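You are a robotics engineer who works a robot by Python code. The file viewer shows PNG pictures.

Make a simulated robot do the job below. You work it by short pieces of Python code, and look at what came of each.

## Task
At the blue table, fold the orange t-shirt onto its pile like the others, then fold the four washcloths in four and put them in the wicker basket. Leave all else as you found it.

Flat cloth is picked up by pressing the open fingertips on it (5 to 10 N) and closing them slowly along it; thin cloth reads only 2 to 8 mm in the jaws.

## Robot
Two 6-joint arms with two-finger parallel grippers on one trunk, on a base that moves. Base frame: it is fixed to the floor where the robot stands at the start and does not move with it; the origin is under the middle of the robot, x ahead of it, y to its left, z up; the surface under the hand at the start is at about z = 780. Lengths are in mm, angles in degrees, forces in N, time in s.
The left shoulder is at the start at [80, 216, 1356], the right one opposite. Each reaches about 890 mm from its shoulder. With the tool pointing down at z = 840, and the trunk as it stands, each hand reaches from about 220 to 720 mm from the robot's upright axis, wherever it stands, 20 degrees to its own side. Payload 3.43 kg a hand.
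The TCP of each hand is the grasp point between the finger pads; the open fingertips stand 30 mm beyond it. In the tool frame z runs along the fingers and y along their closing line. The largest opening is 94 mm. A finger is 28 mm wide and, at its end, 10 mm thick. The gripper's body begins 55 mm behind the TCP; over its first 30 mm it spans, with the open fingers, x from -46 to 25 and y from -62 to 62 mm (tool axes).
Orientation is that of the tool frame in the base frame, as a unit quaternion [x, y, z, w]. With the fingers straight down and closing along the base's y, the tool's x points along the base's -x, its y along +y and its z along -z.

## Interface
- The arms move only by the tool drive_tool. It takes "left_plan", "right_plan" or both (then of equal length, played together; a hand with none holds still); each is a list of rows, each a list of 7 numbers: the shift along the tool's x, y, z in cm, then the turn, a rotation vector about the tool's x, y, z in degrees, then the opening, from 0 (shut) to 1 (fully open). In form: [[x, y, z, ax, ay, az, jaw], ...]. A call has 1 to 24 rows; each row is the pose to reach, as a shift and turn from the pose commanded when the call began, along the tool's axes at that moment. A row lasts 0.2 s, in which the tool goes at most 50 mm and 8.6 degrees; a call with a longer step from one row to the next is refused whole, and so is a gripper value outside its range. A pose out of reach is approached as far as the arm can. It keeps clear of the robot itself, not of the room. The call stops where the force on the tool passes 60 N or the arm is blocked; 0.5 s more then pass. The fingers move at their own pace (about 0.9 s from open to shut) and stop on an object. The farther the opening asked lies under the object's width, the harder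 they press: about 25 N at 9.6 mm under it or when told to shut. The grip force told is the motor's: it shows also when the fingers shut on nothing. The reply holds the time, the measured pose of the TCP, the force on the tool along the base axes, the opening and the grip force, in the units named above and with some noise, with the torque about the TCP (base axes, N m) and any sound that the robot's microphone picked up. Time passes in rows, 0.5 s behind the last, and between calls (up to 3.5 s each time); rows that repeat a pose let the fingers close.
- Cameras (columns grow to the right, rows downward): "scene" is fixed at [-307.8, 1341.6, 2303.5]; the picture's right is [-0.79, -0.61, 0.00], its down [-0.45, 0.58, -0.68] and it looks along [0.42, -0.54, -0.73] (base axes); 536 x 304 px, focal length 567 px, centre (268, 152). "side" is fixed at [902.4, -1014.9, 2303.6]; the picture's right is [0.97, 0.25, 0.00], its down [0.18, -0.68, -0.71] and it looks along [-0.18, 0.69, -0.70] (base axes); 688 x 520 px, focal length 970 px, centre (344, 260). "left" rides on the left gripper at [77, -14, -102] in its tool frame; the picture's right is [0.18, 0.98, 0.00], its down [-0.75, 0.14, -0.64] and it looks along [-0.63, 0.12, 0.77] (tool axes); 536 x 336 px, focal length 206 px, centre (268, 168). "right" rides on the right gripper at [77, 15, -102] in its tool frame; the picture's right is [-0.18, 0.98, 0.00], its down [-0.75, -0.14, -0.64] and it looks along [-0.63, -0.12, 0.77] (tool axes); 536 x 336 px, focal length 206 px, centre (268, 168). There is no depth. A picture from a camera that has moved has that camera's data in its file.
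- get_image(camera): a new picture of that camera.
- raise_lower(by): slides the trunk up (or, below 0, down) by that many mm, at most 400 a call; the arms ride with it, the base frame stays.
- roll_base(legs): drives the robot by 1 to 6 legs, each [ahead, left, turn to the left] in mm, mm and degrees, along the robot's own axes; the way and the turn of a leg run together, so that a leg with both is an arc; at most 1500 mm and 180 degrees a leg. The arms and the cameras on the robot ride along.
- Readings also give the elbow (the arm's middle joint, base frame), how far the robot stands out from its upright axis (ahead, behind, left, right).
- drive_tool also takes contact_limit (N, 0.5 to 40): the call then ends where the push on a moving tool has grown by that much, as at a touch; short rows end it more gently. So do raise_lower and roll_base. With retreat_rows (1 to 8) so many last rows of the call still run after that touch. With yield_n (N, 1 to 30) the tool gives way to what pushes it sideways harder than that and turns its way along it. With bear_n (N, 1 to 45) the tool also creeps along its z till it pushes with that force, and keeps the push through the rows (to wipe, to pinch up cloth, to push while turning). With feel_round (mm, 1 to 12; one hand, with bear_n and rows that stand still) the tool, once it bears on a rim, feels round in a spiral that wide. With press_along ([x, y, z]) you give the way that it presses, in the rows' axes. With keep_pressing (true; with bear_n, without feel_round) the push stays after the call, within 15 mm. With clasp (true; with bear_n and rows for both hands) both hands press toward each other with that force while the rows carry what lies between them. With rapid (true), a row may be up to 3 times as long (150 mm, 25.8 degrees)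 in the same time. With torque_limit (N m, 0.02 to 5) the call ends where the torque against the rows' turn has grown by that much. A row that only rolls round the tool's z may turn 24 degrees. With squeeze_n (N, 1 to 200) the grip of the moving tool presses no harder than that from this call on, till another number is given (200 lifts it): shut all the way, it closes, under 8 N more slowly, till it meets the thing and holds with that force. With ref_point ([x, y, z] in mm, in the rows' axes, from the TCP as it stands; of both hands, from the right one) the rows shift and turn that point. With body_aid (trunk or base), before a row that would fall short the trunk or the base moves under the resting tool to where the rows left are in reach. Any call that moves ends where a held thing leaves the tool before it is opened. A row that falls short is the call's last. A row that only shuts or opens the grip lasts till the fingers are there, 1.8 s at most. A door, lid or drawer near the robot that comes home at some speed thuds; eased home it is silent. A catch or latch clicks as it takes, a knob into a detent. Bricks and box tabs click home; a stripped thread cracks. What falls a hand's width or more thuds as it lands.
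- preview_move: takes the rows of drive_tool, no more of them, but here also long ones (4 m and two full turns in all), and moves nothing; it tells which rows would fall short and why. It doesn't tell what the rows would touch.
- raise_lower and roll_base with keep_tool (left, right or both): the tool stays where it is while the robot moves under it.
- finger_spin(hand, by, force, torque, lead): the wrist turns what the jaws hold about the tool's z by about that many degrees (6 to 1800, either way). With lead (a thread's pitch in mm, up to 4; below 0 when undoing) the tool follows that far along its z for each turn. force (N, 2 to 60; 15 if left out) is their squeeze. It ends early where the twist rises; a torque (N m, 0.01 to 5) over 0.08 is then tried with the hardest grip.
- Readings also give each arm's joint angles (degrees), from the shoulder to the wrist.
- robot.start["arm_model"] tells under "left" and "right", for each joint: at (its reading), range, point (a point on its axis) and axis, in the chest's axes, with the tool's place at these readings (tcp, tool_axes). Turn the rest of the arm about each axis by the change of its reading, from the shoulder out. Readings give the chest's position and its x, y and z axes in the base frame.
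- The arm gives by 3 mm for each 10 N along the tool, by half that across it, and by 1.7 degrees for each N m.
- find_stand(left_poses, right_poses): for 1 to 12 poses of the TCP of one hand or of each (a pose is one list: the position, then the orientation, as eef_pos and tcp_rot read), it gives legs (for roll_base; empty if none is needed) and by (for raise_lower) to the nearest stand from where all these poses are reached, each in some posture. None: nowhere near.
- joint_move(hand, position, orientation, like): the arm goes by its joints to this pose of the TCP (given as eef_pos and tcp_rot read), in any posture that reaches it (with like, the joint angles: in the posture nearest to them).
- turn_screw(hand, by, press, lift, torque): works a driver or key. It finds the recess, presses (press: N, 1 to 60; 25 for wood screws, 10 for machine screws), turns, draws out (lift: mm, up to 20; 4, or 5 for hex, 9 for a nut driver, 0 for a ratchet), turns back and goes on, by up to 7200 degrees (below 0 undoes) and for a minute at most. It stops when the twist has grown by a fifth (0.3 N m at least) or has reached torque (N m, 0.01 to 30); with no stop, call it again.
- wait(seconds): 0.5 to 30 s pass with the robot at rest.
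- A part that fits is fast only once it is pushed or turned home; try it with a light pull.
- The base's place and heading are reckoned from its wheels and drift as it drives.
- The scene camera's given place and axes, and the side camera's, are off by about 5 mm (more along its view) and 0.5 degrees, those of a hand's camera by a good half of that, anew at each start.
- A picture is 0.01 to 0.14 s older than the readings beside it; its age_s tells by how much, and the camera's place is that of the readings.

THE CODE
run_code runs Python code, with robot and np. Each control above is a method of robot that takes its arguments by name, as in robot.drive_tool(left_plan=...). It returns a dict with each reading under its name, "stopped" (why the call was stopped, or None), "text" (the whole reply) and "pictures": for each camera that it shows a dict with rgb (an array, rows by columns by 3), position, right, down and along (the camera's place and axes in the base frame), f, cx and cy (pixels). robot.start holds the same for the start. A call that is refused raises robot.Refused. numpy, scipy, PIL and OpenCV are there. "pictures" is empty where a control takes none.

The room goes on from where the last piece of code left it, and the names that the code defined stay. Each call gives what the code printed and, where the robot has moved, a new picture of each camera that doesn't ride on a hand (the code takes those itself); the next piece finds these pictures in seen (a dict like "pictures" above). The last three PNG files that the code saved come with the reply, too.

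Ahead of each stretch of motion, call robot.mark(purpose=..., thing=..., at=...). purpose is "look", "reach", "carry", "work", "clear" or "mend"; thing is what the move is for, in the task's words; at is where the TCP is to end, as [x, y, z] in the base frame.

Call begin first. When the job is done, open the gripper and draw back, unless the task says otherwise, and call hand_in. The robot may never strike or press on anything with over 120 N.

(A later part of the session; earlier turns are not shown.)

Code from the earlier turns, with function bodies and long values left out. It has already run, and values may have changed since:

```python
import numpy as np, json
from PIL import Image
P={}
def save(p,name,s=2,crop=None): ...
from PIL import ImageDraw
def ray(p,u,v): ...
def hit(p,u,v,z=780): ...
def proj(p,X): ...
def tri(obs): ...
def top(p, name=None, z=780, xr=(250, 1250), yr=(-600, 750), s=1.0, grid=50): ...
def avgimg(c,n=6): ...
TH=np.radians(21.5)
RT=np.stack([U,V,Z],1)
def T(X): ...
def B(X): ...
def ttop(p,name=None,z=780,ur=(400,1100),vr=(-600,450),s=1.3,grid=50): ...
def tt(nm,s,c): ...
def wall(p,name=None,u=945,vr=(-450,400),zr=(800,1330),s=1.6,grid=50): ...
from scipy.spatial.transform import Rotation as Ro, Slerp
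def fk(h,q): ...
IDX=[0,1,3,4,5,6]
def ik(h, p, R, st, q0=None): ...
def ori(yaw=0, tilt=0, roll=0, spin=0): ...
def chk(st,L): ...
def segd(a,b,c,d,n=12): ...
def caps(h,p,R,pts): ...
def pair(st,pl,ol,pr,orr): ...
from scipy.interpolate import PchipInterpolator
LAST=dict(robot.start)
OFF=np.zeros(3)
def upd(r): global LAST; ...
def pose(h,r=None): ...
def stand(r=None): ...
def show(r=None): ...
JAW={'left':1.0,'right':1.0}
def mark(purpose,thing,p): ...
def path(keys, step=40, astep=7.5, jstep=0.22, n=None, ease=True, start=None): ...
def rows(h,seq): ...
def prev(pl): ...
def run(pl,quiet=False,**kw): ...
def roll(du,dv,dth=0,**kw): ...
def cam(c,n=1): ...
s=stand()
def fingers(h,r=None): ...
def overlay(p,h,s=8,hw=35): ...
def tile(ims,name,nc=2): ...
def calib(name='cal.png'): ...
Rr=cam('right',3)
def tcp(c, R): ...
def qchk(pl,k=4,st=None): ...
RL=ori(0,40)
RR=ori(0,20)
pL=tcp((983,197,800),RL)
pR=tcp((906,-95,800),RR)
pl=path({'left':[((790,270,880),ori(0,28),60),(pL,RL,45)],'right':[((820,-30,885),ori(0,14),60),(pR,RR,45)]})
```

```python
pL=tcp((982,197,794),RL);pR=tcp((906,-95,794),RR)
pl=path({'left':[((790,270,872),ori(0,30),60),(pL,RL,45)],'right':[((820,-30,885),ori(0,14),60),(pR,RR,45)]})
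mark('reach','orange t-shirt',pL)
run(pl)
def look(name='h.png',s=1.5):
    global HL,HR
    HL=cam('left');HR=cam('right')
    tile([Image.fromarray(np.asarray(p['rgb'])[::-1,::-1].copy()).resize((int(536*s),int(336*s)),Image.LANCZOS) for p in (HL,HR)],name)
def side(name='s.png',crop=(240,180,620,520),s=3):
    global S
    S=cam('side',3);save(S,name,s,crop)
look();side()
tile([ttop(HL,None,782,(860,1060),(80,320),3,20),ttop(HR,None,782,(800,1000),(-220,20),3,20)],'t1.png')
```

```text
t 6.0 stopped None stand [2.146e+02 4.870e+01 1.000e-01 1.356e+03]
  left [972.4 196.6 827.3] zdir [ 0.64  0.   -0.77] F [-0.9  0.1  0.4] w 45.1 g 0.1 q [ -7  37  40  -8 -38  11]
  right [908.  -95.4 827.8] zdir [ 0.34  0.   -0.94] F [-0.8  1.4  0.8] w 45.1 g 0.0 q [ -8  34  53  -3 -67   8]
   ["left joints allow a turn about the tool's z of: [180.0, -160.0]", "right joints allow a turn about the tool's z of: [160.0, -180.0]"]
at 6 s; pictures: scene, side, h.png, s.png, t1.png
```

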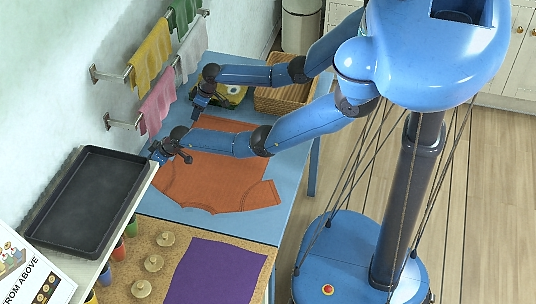

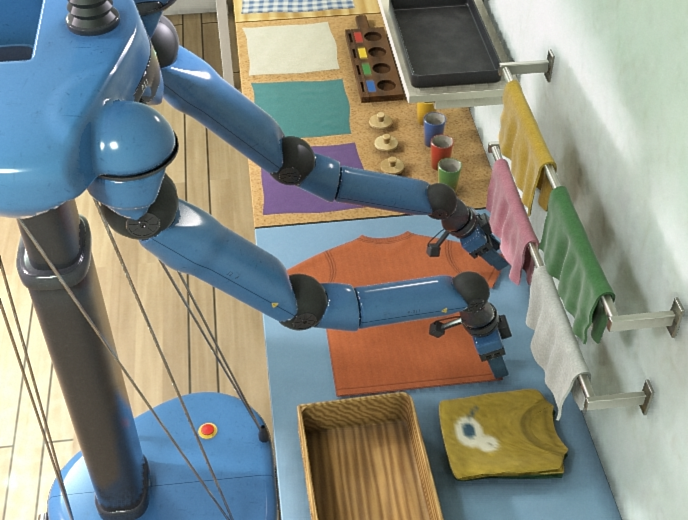

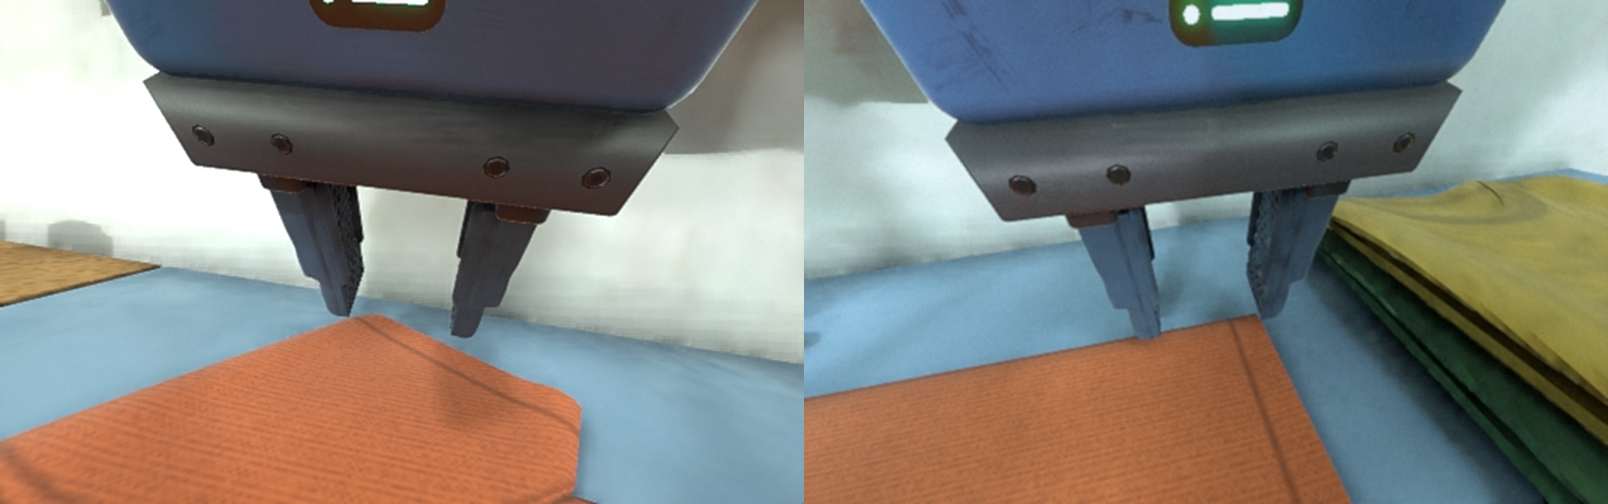

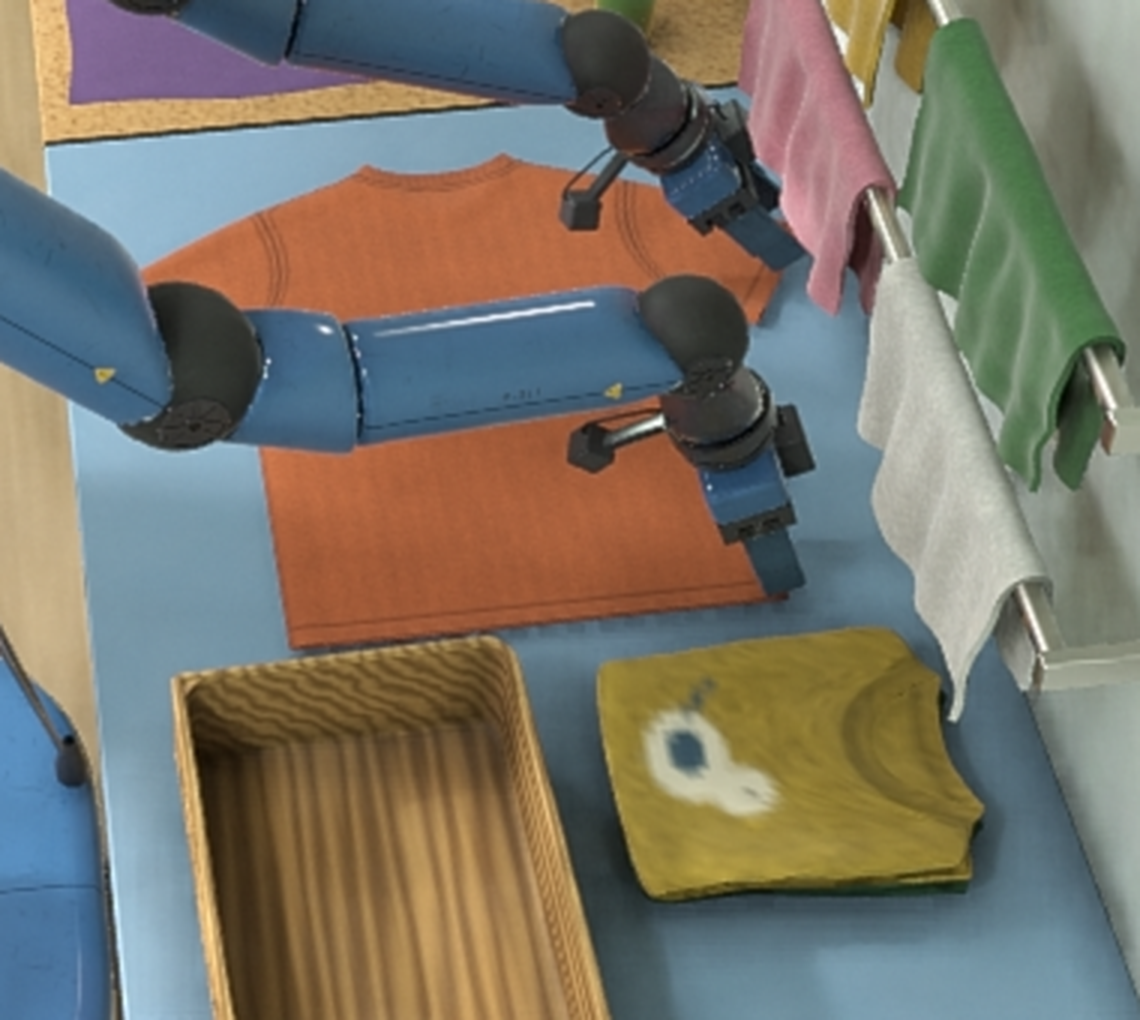

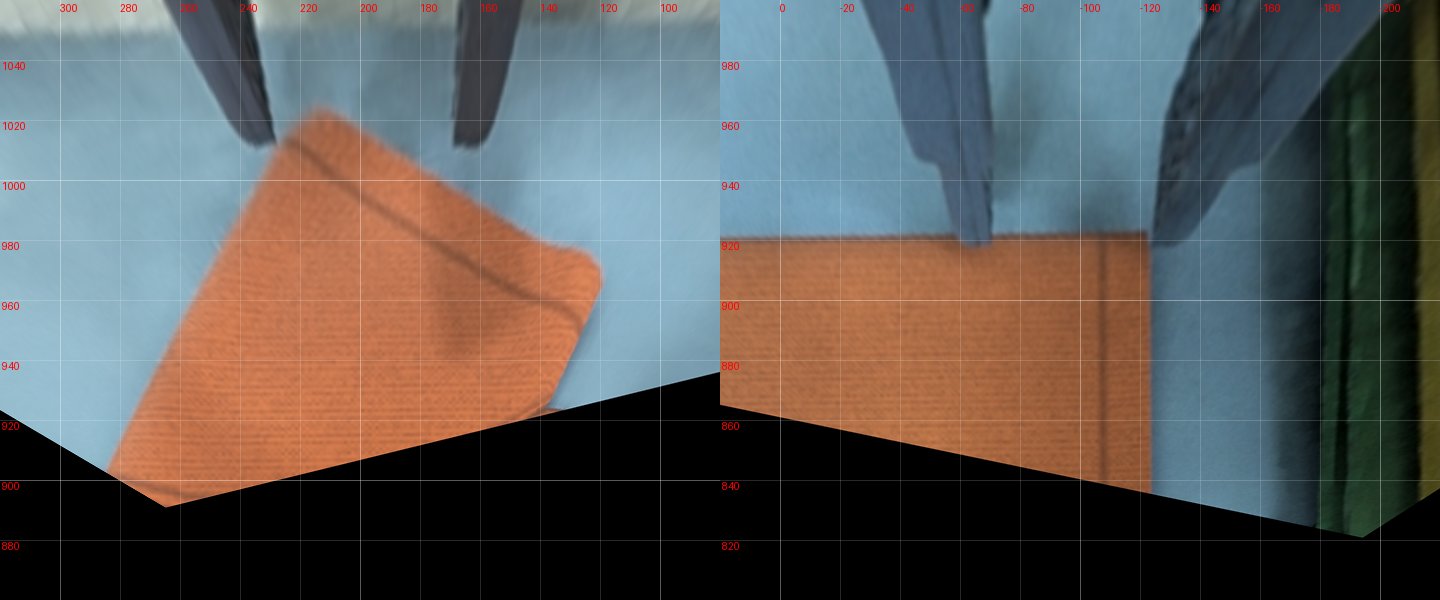

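```python
def pa(tilt): # world-down in the tool's axes
    return [float(np.sin(np.radians(tilt))),0.,float(np.cos(np.radians(tilt)))]
pL=tcp((984,200,787),RL);pR=tcp((906,-92,787),RR)
pl=path({'left':[(pL,RL,45)],'right':[(pR,RR,45)]},n=2)
for h in pl: pl[h]+= [pl[h][-1]]*5
mark('reach','orange t-shirt',pL)
r=run(pl,bear_n=7,press_along=pa(30))
print(r['text'])
def tip(h):
    p,R=pose(h);return p+R@np.array([np.clip(-R[2,0]*8,-1,1)*14,0,30])
print(tip('left'),tip('right'))
look()
```

```text
t 7.6 stopped None stand [2.1200e+02 4.9000e+01 1.0000e-01 1.3561e+03]
  left [976.9 199.8 814.9] zdir [ 0.66 -0.   -0.76] F [-2.3 -0.1  5.5] w 45.1 g 0.1 q [ -6  41  31  -8 -31  12]
  right [906.8 -91.9 815.1] zdir [ 0.35 -0.   -0.94] F [-1.7 -1.8  8.7] w 45.1 g 0.3 q [ -8  35  48  -3 -63   8]
   ["left joints allow a turn about the tool's z of: [180.0, -160.0]", "right joints allow a turn about the tool's z of: [160.0, -180.0]"]
t: 7.6
left_eef_pos: [835.7, 543.9, 814.9]
left_tcp_rot: [-0.175, 0.92, 0.063, 0.344]
left_contact_force: [-2.1, -0.9, 5.5]
left_mean force: [-2.57, -1.25, 5.47]
left_wrist_torque: [0.18, -0.02, 0.24]
left_width: 45.1
left_finger_force: 0.1
left_joint angles: [-6.5, 40.6, 0.0, 30.8, -8.1, -31.0, 12.1]
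left_elbow: [432.0, 422.0, 1105.0]
right_eef_pos: [877.4, 246.8, 815.1]
right_tcp_rot: [-0.186, 0.966, 0.031, 0.174]
right_contact_force: [-0.9, -2.3, 8.7]
right_mean force: [-0.49, -1.92, 3.69]
right_wrist_torque: [0.27, -0.1, 0.03]
right_width: 45.1
right_finger_force: 0.3
right_joint angles: [-8.0, 34.8, 0.0, 48.5, -3.3, -63.3, 8.5]
right_elbow: [541.0, 69.0, 1080.0]
left joints allow a turn about the tool's z of: [180.0, -160.0]
right joints allow a turn about the tool's z of: [160.0, -180.0]
trunk travel left (down, up): [-688.0, 152.0]
robot x, y, heading: [179.8, 120.8, 21.6]
stands out: [790.0, 370.0, 380.0, 360.0]
chest position: [179.3, 123.3, 1356.1]
chest axes: [[0.9312, 0.3646, 0.0016], [-0.3646, 0.9312, -0.0001], [-0.0015, -0.0005, 1.0]]
[985.98023696 199.61745531 783.06693184] [904.11863844 -92.11244936 782.10339043]
at 8 s; pictures: scene, side, h.png
```

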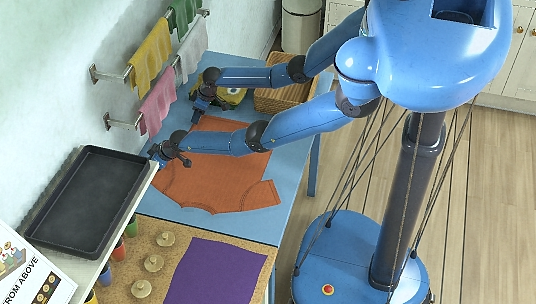

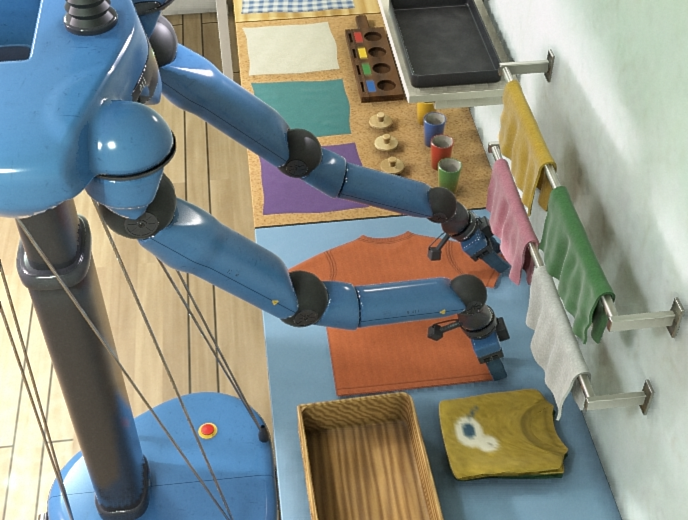

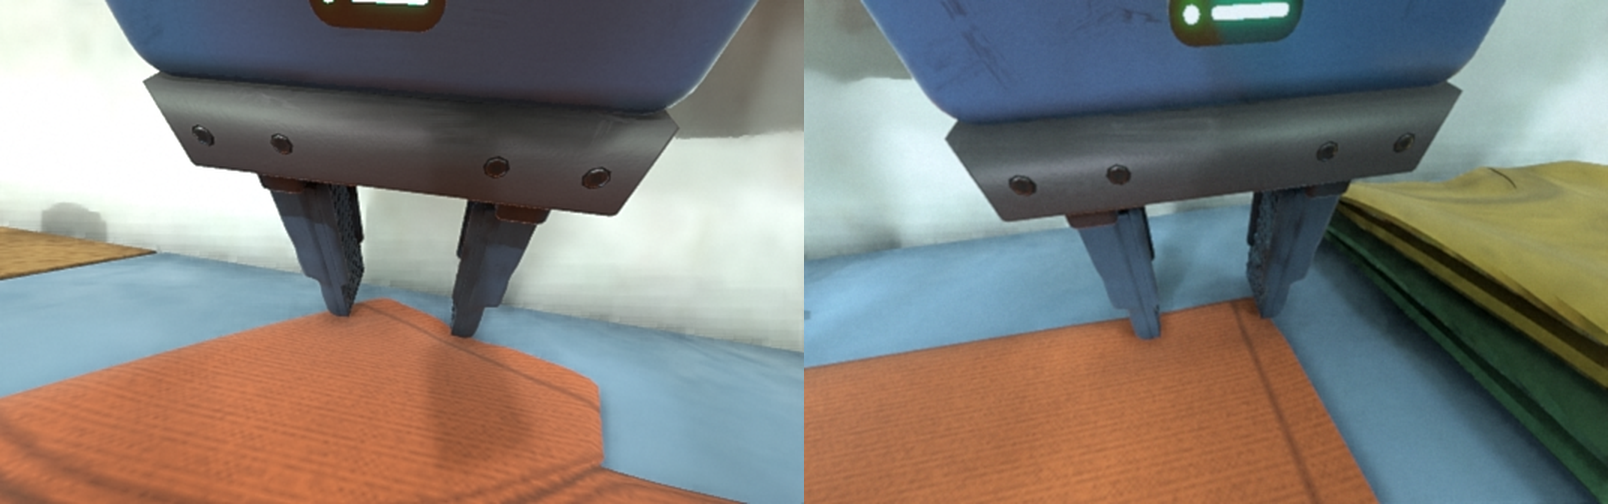

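```python
def pinch(sh,bear=7,press=None,n=None):
    # sh: {hand: shift along tool y in mm while closing}
    kw={}
    w0=max(JAW[h] for h in sh)*94
    n=n or max(3,int((w0-13)/4.5))
    for h,d in sh.items():
        w=JAW[h]*94
        ws=list(np.linspace(w,13,n+1)[1:])+[0,0,0]
        kw[h+'_plan']=[[0,float(d*min(1,(w-x)/(w-5))/10),0,0,0,0,float(x/94)] for x in ws]
        JAW[h]=0
    if press: kw['press_along']=press
    r=upd(robot.drive_tool(bear_n=bear,**kw));show();return r
mark('work','orange t-shirt',pose('left')[0])
pinch({'left':-14,'right':16},7,pa(30))
look();side()
```

```text
t 9.8 stopped None stand [2.1190e+02 4.8700e+01 1.0000e-01 1.3561e+03]
  left [977.8 186.1 814.9] zdir [ 0.66 -0.   -0.75] F [-0.4  2.2  5.2] w 4.5 g 5.8 q [ -8  42  28 -10 -30  15]
  right [906.8 -77.  815.2] zdir [ 0.35 -0.   -0.94] F [-1.6 -3.   8.3] w 4.5 g 6.7 q [-10  35  48  -4 -63  11]
   ["left joints allow a turn about the tool's z of: [180.0, -150.0]", "right joints allow a turn about the tool's z of: [160.0, -180.0]"]
at 10 s; pictures: scene, side, h.png, s.png
```

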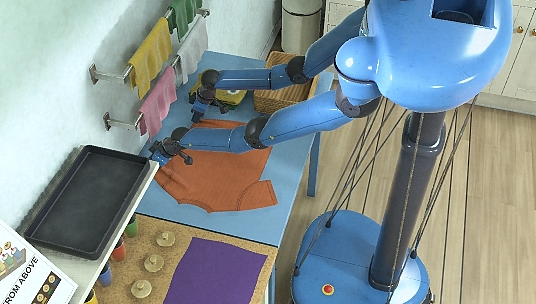

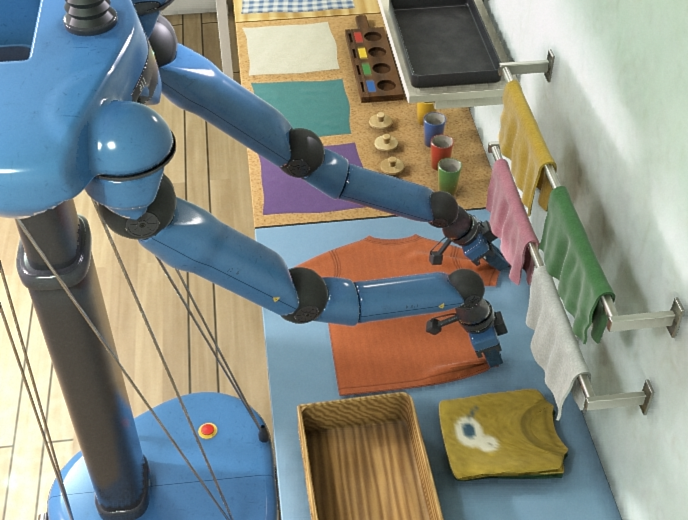

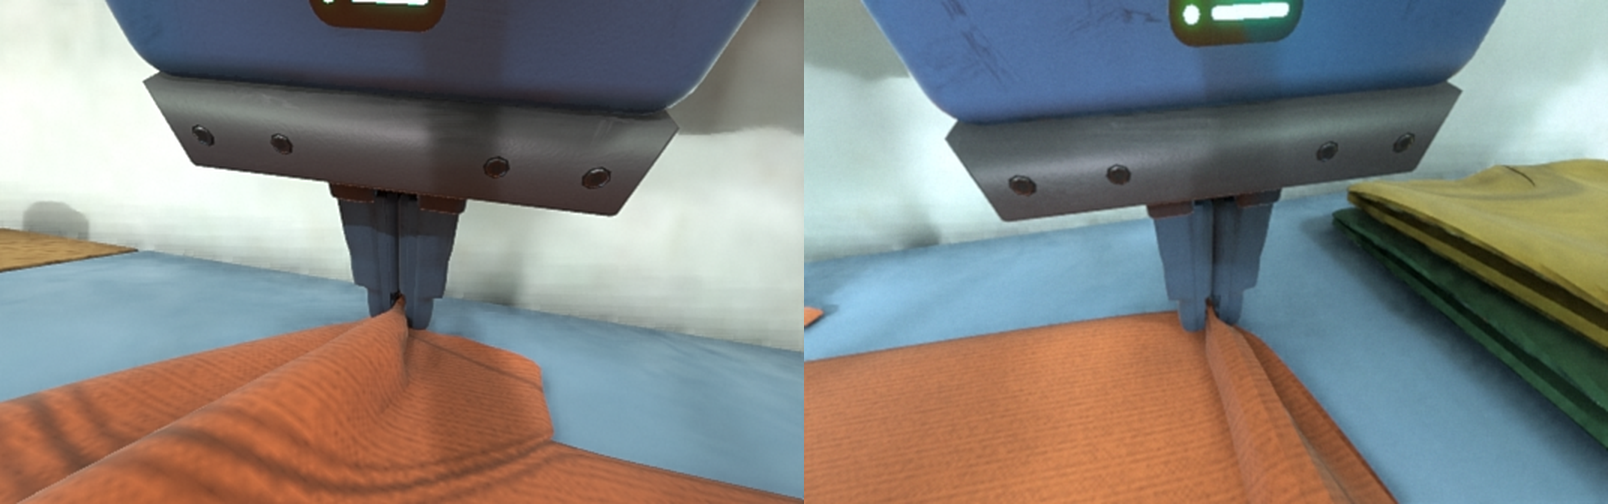

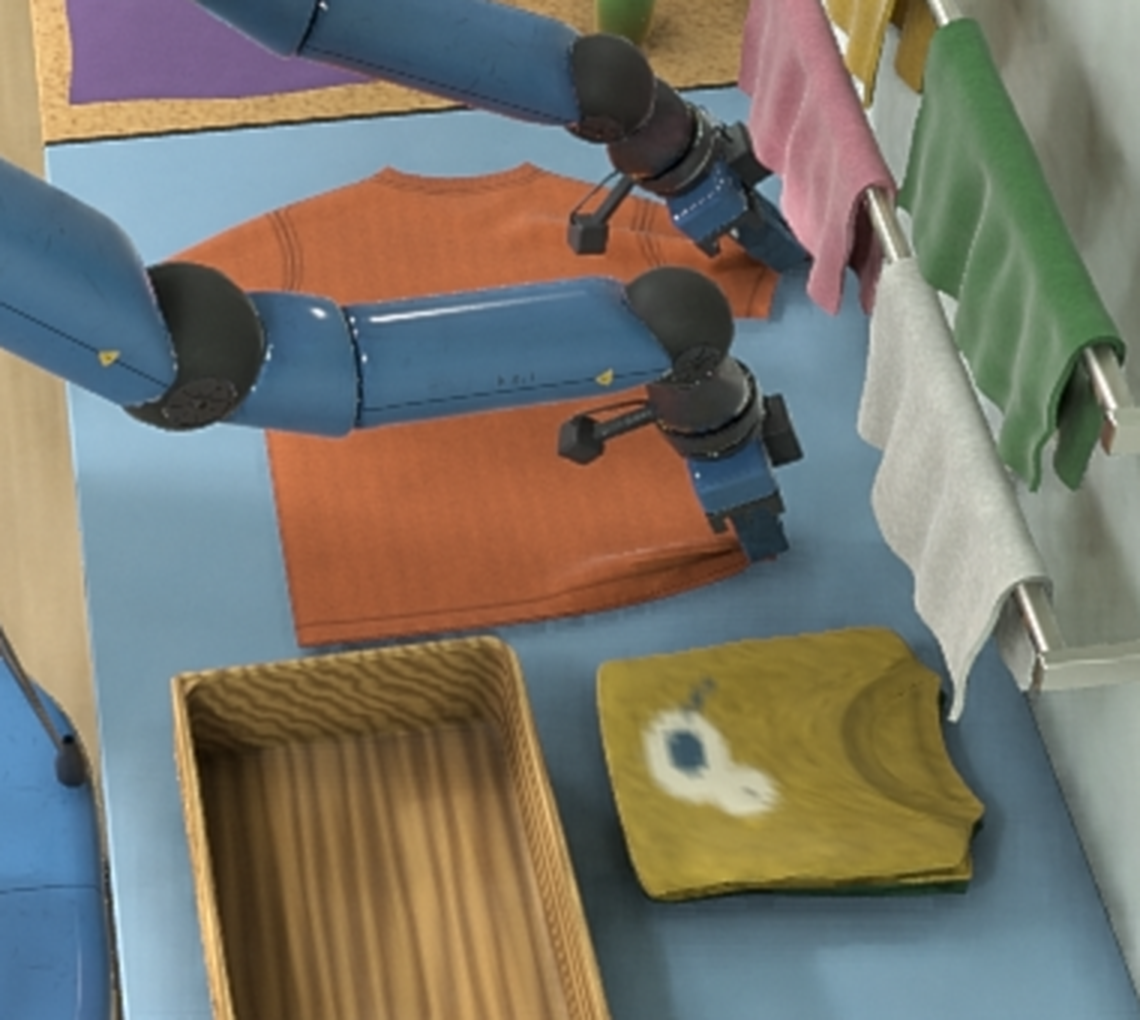

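```python
def tops(z=782,ur=(450,1060),vr=(-250,400),s=1.25,name='t1.png',g=50):
    global S,C
    S=cam('side',4);C=cam('scene',4)
    tile([ttop(S,None,z,ur,vr,s,g),ttop(C,None,z,ur,vr,s,g)],name)
tops()
```

```text
at 10 s; pictures: t1.png
```

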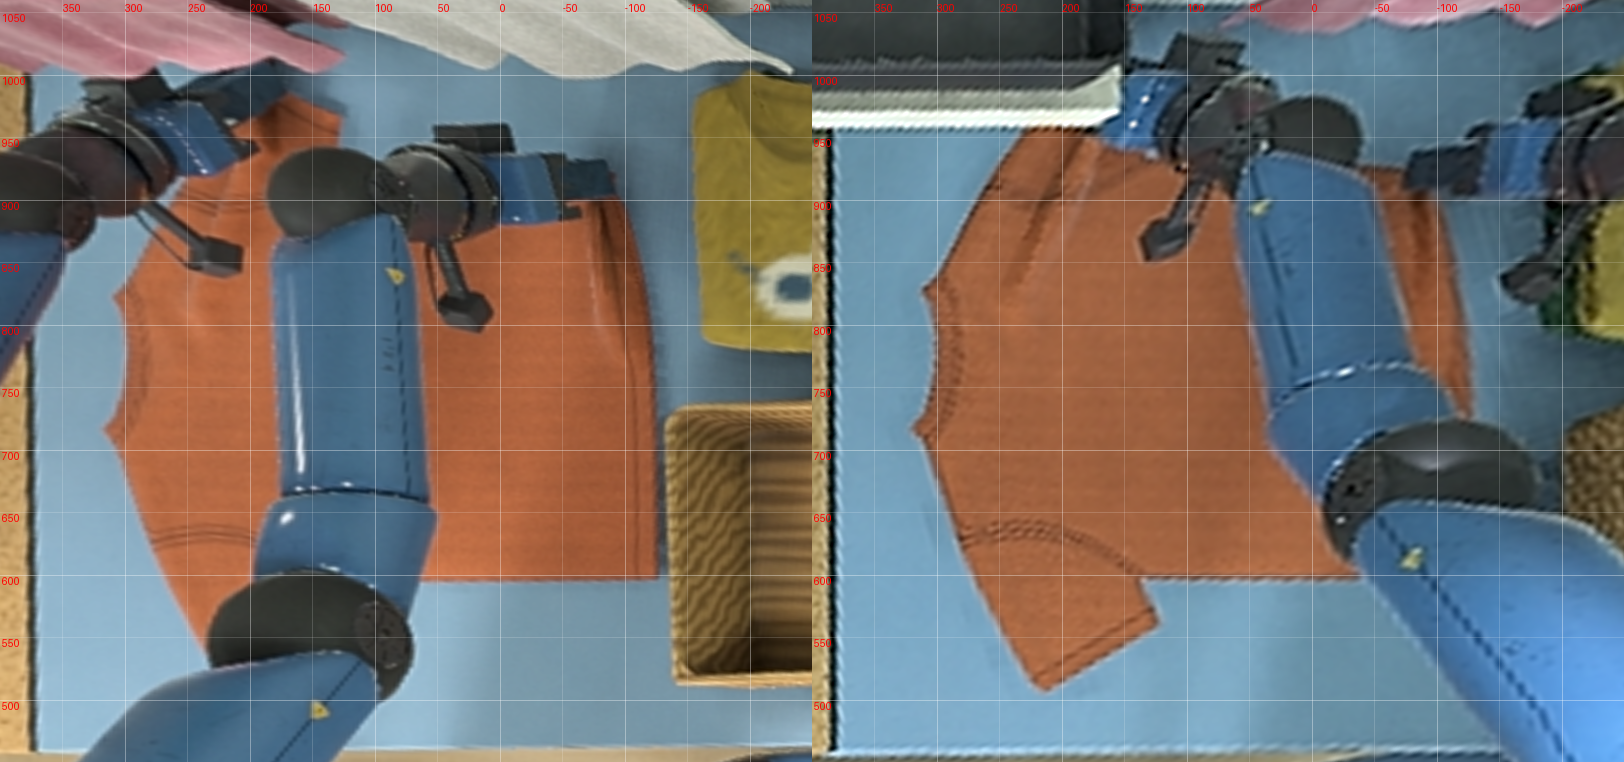

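```python
def K(c,o,j=None):
    R=ori(*o);return (tcp(c,R),R,j)
pl=path({'left':[K((962,187,822),(0,40)),K((915,189,872),(0,40)),K((845,190,895),(0,41))],
         'right':[K((899,-78,808),(0,22)),K((880,-79,836),(0,27)),K((848,-80,852),(0,33))]},step=25)
mark('work','orange t-shirt',pl['left'][-1][0])
run(pl);look();side()
```

```text
t 12.8 stopped None stand [2.143e+02 4.900e+01 1.000e-01 1.356e+03]
  left [836.4 188.7 923.6] zdir [ 0.64  0.   -0.77] F [-1.6 -0.5 -0.7] w 4.5 g 6.2 q [-10  11  99  -7 -71  11]
  right [844.  -79.8 881.7] zdir [ 0.54  0.   -0.84] F [-1.1 -2.3 -0.7] w 4.5 g 6.5 q [-11  15  88  -6 -72  12]
   ["left joints allow a turn about the tool's z of: [180.0, -160.0]", "right joints allow a turn about the tool's z of: [160.0, -180.0]"]
at 13 s; pictures: scene, side, h.png, s.png
```

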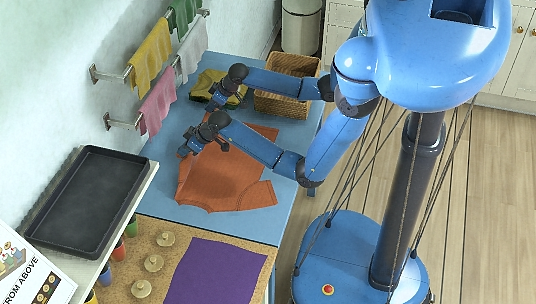

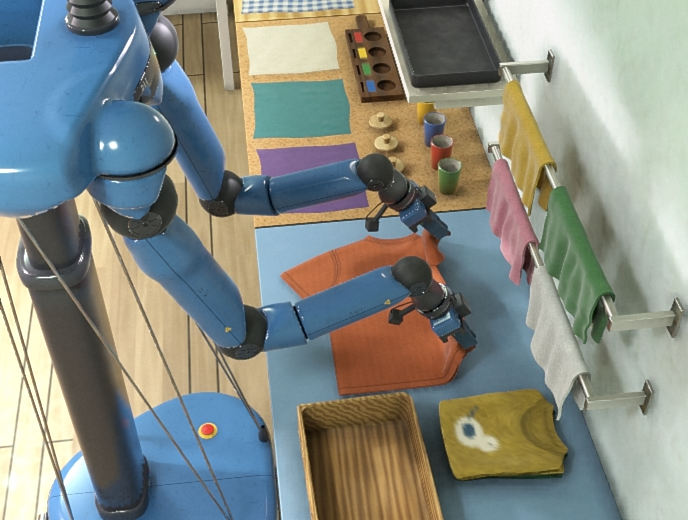

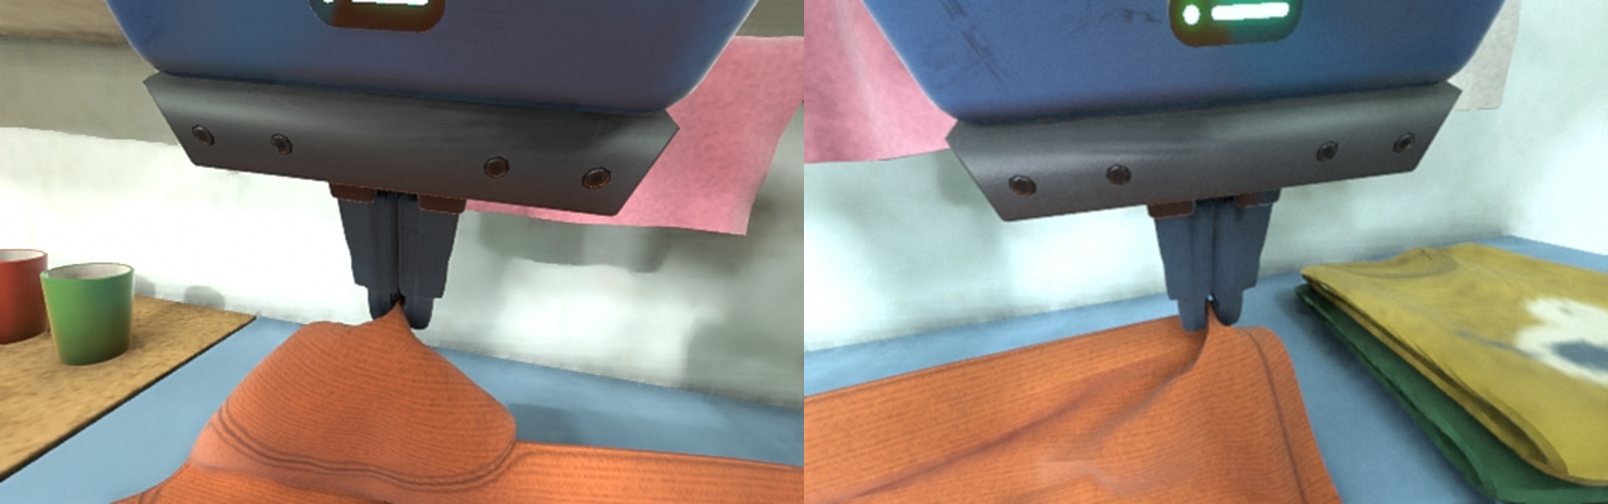

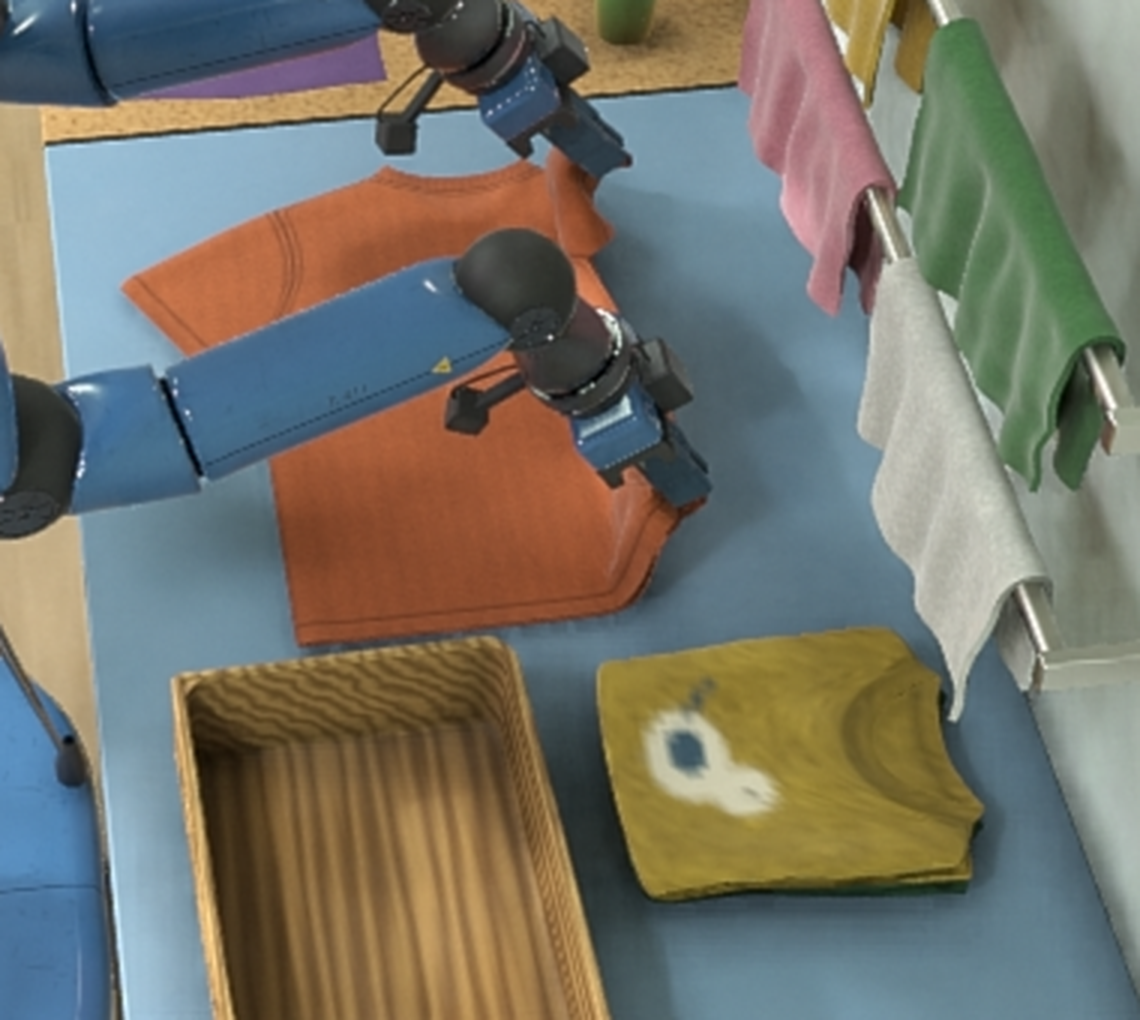

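```python
pl=path({'left':[K((790,192,872),(0,44)),K((745,193,828),(0,48))],
         'right':[K((818,-82,842),(0,41)),K((797,-83,820),(0,48))]},step=22)
mark('work','orange t-shirt',pl['left'][-1][0])
run(pl);look();side();tops()
```

```text
t 15.3 stopped None stand [2.141e+02 4.890e+01 1.000e-01 1.356e+03]
  left [732.  194.2 858.5] zdir [ 0.75 -0.   -0.67] F [-1.3 -0.8 -0.9] w 4.5 g 6.6 q [-14 -10 107 -13 -50  17]
  right [783.6 -83.4 851. ] zdir [ 0.74  0.   -0.67] F [-1.  -2.   1.7] w 4.5 g 6.1 q [-14  -1  97 -13 -49  18]
   ["left joints allow a turn about the tool's z of: [190.0, -150.0]", "right joints allow a turn about the tool's z of: [150.0, -190.0]"]
at 16 s; pictures: scene, side, h.png, s.png, t1.png
```

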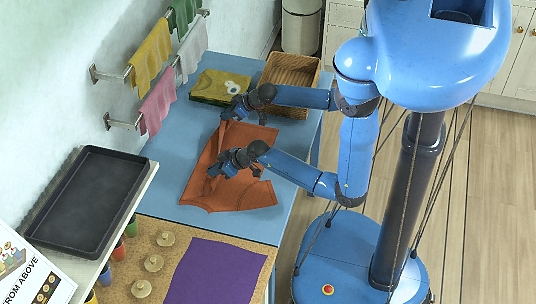

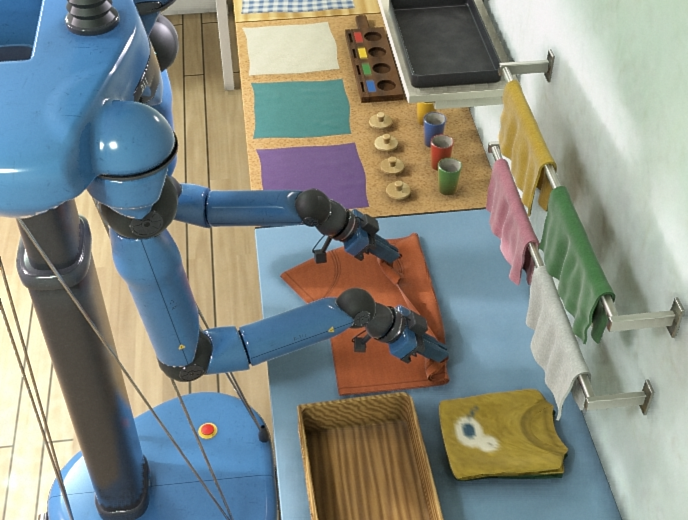

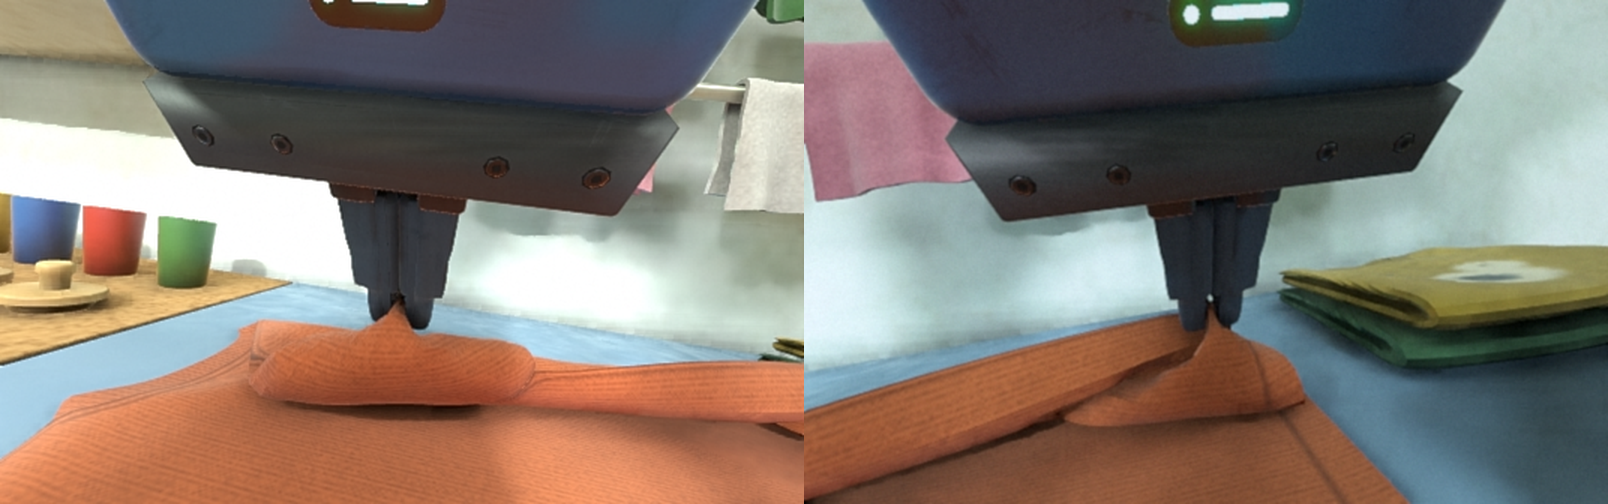

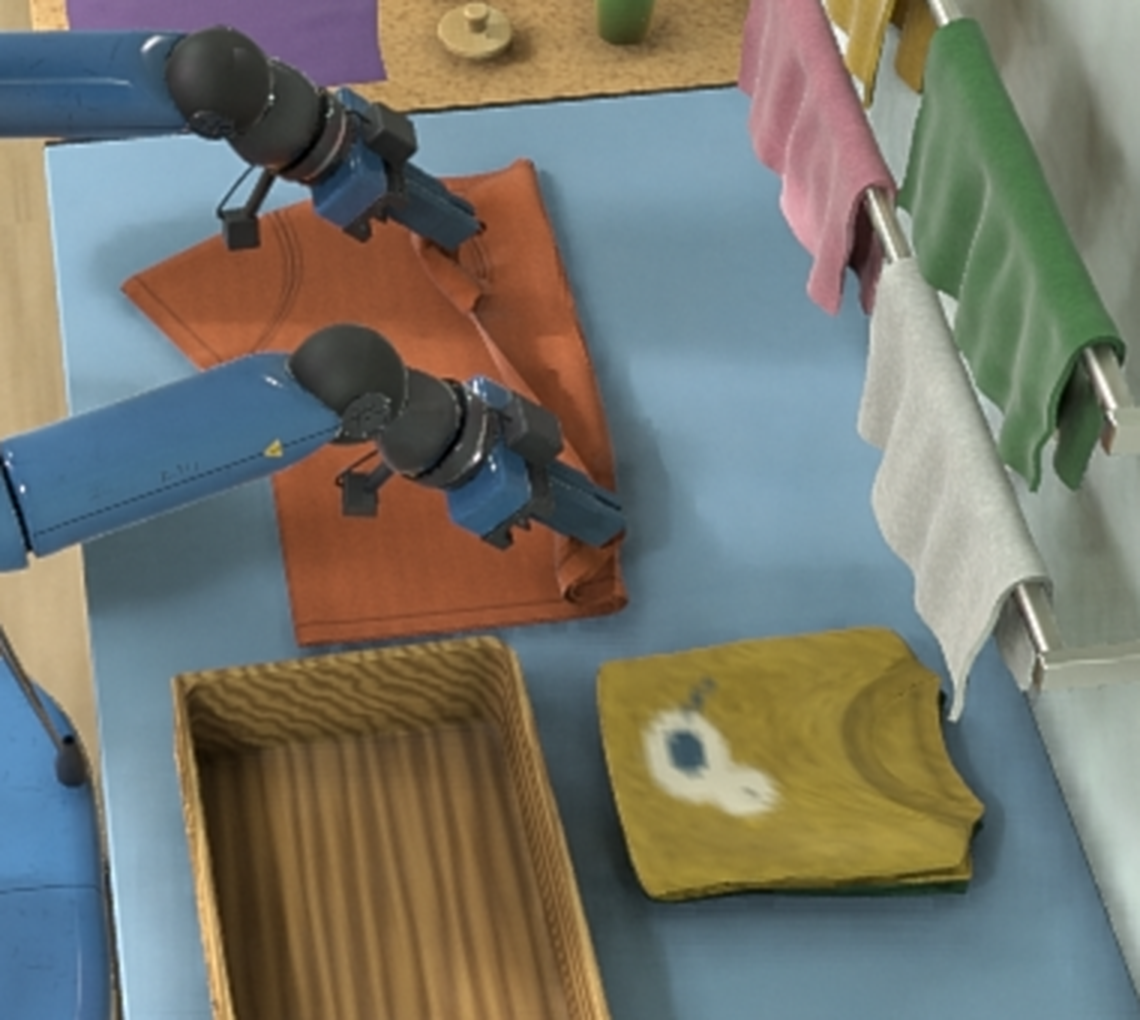

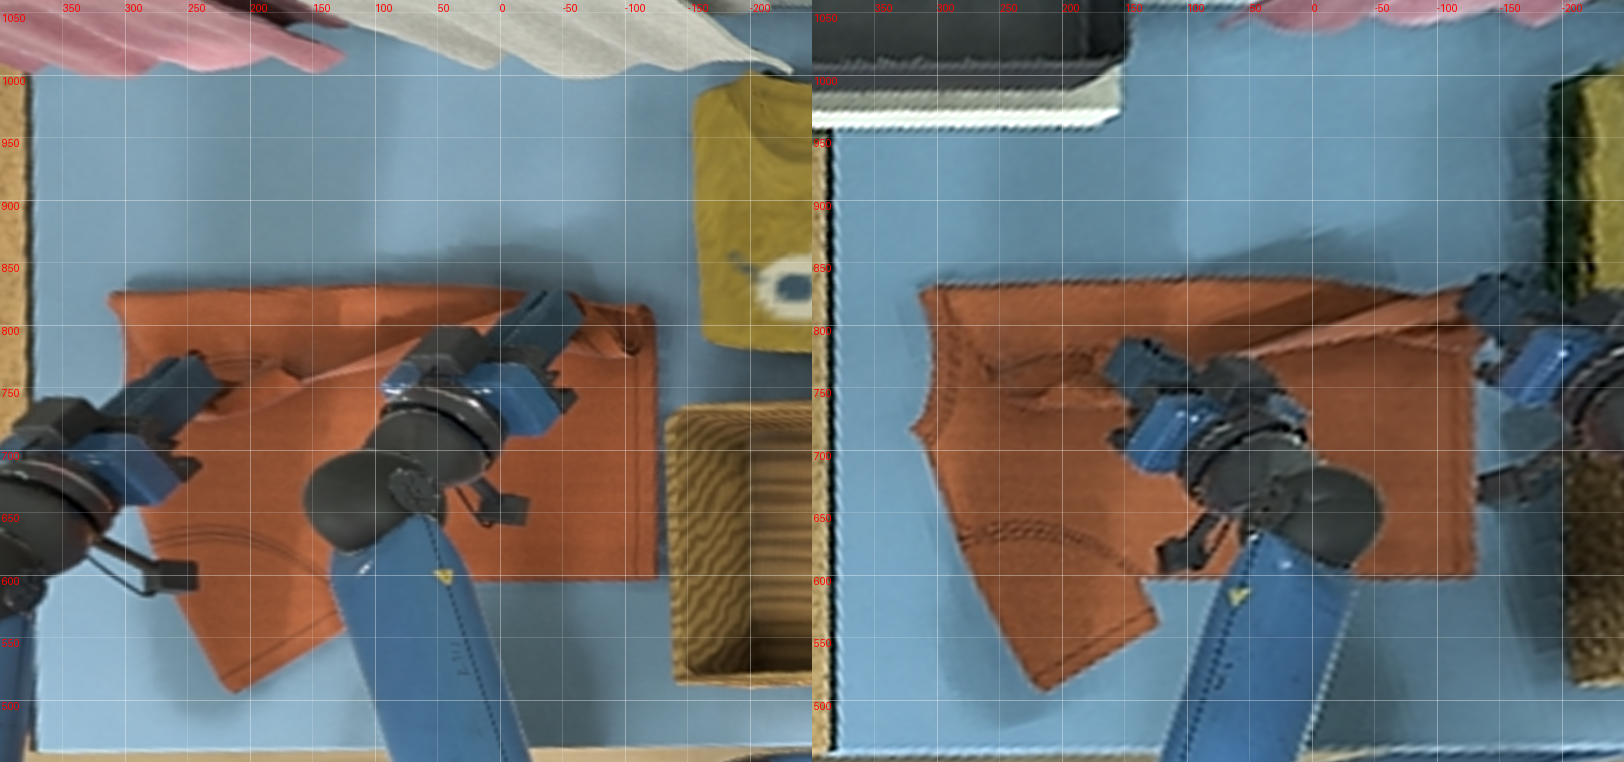

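```python
pl=path({'left':[K((830,190,850),(0,44)),K((930,188,822),(0,41)),K((985,186,788),(0,40))],
         'right':[K((835,-80,828),(0,37)),K((880,-78,808),(0,26)),K((905,-77,787),(0,20))]},step=30)
n=len(pl['left'])
op=path({'left':[K((985,204,785),(0,40),50)],'right':[K((905,-96,784),(0,20),50)]},n=4,ease=False,start={h:pl[h][-1] for h in pl})
for h in pl: pl[h]+=op[h]
mark('mend','orange t-shirt',pl['left'][-1][0])
run(pl);look();tops()
```

```text
t 18.9 stopped None stand [2.139e+02 4.880e+01 1.000e-01 1.356e+03]
  left [975.9 203.4 816.9] zdir [ 0.64  0.   -0.76] F [-1.5 -0.5  0. ] w 49.8 g 0.1 q [ -6  40  34  -8 -34  12]
  right [907.7 -95.9 817.4] zdir [ 0.34  0.   -0.94] F [0.1 0.1 2. ] w 49.8 g 0.1 q [ -8  35  49  -3 -64   8]
   ["left joints allow a turn about the tool's z of: [180.0, -160.0]", "right joints allow a turn about the tool's z of: [160.0, -180.0]"]
at 19 s; pictures: scene, side, h.png, t1.png
```

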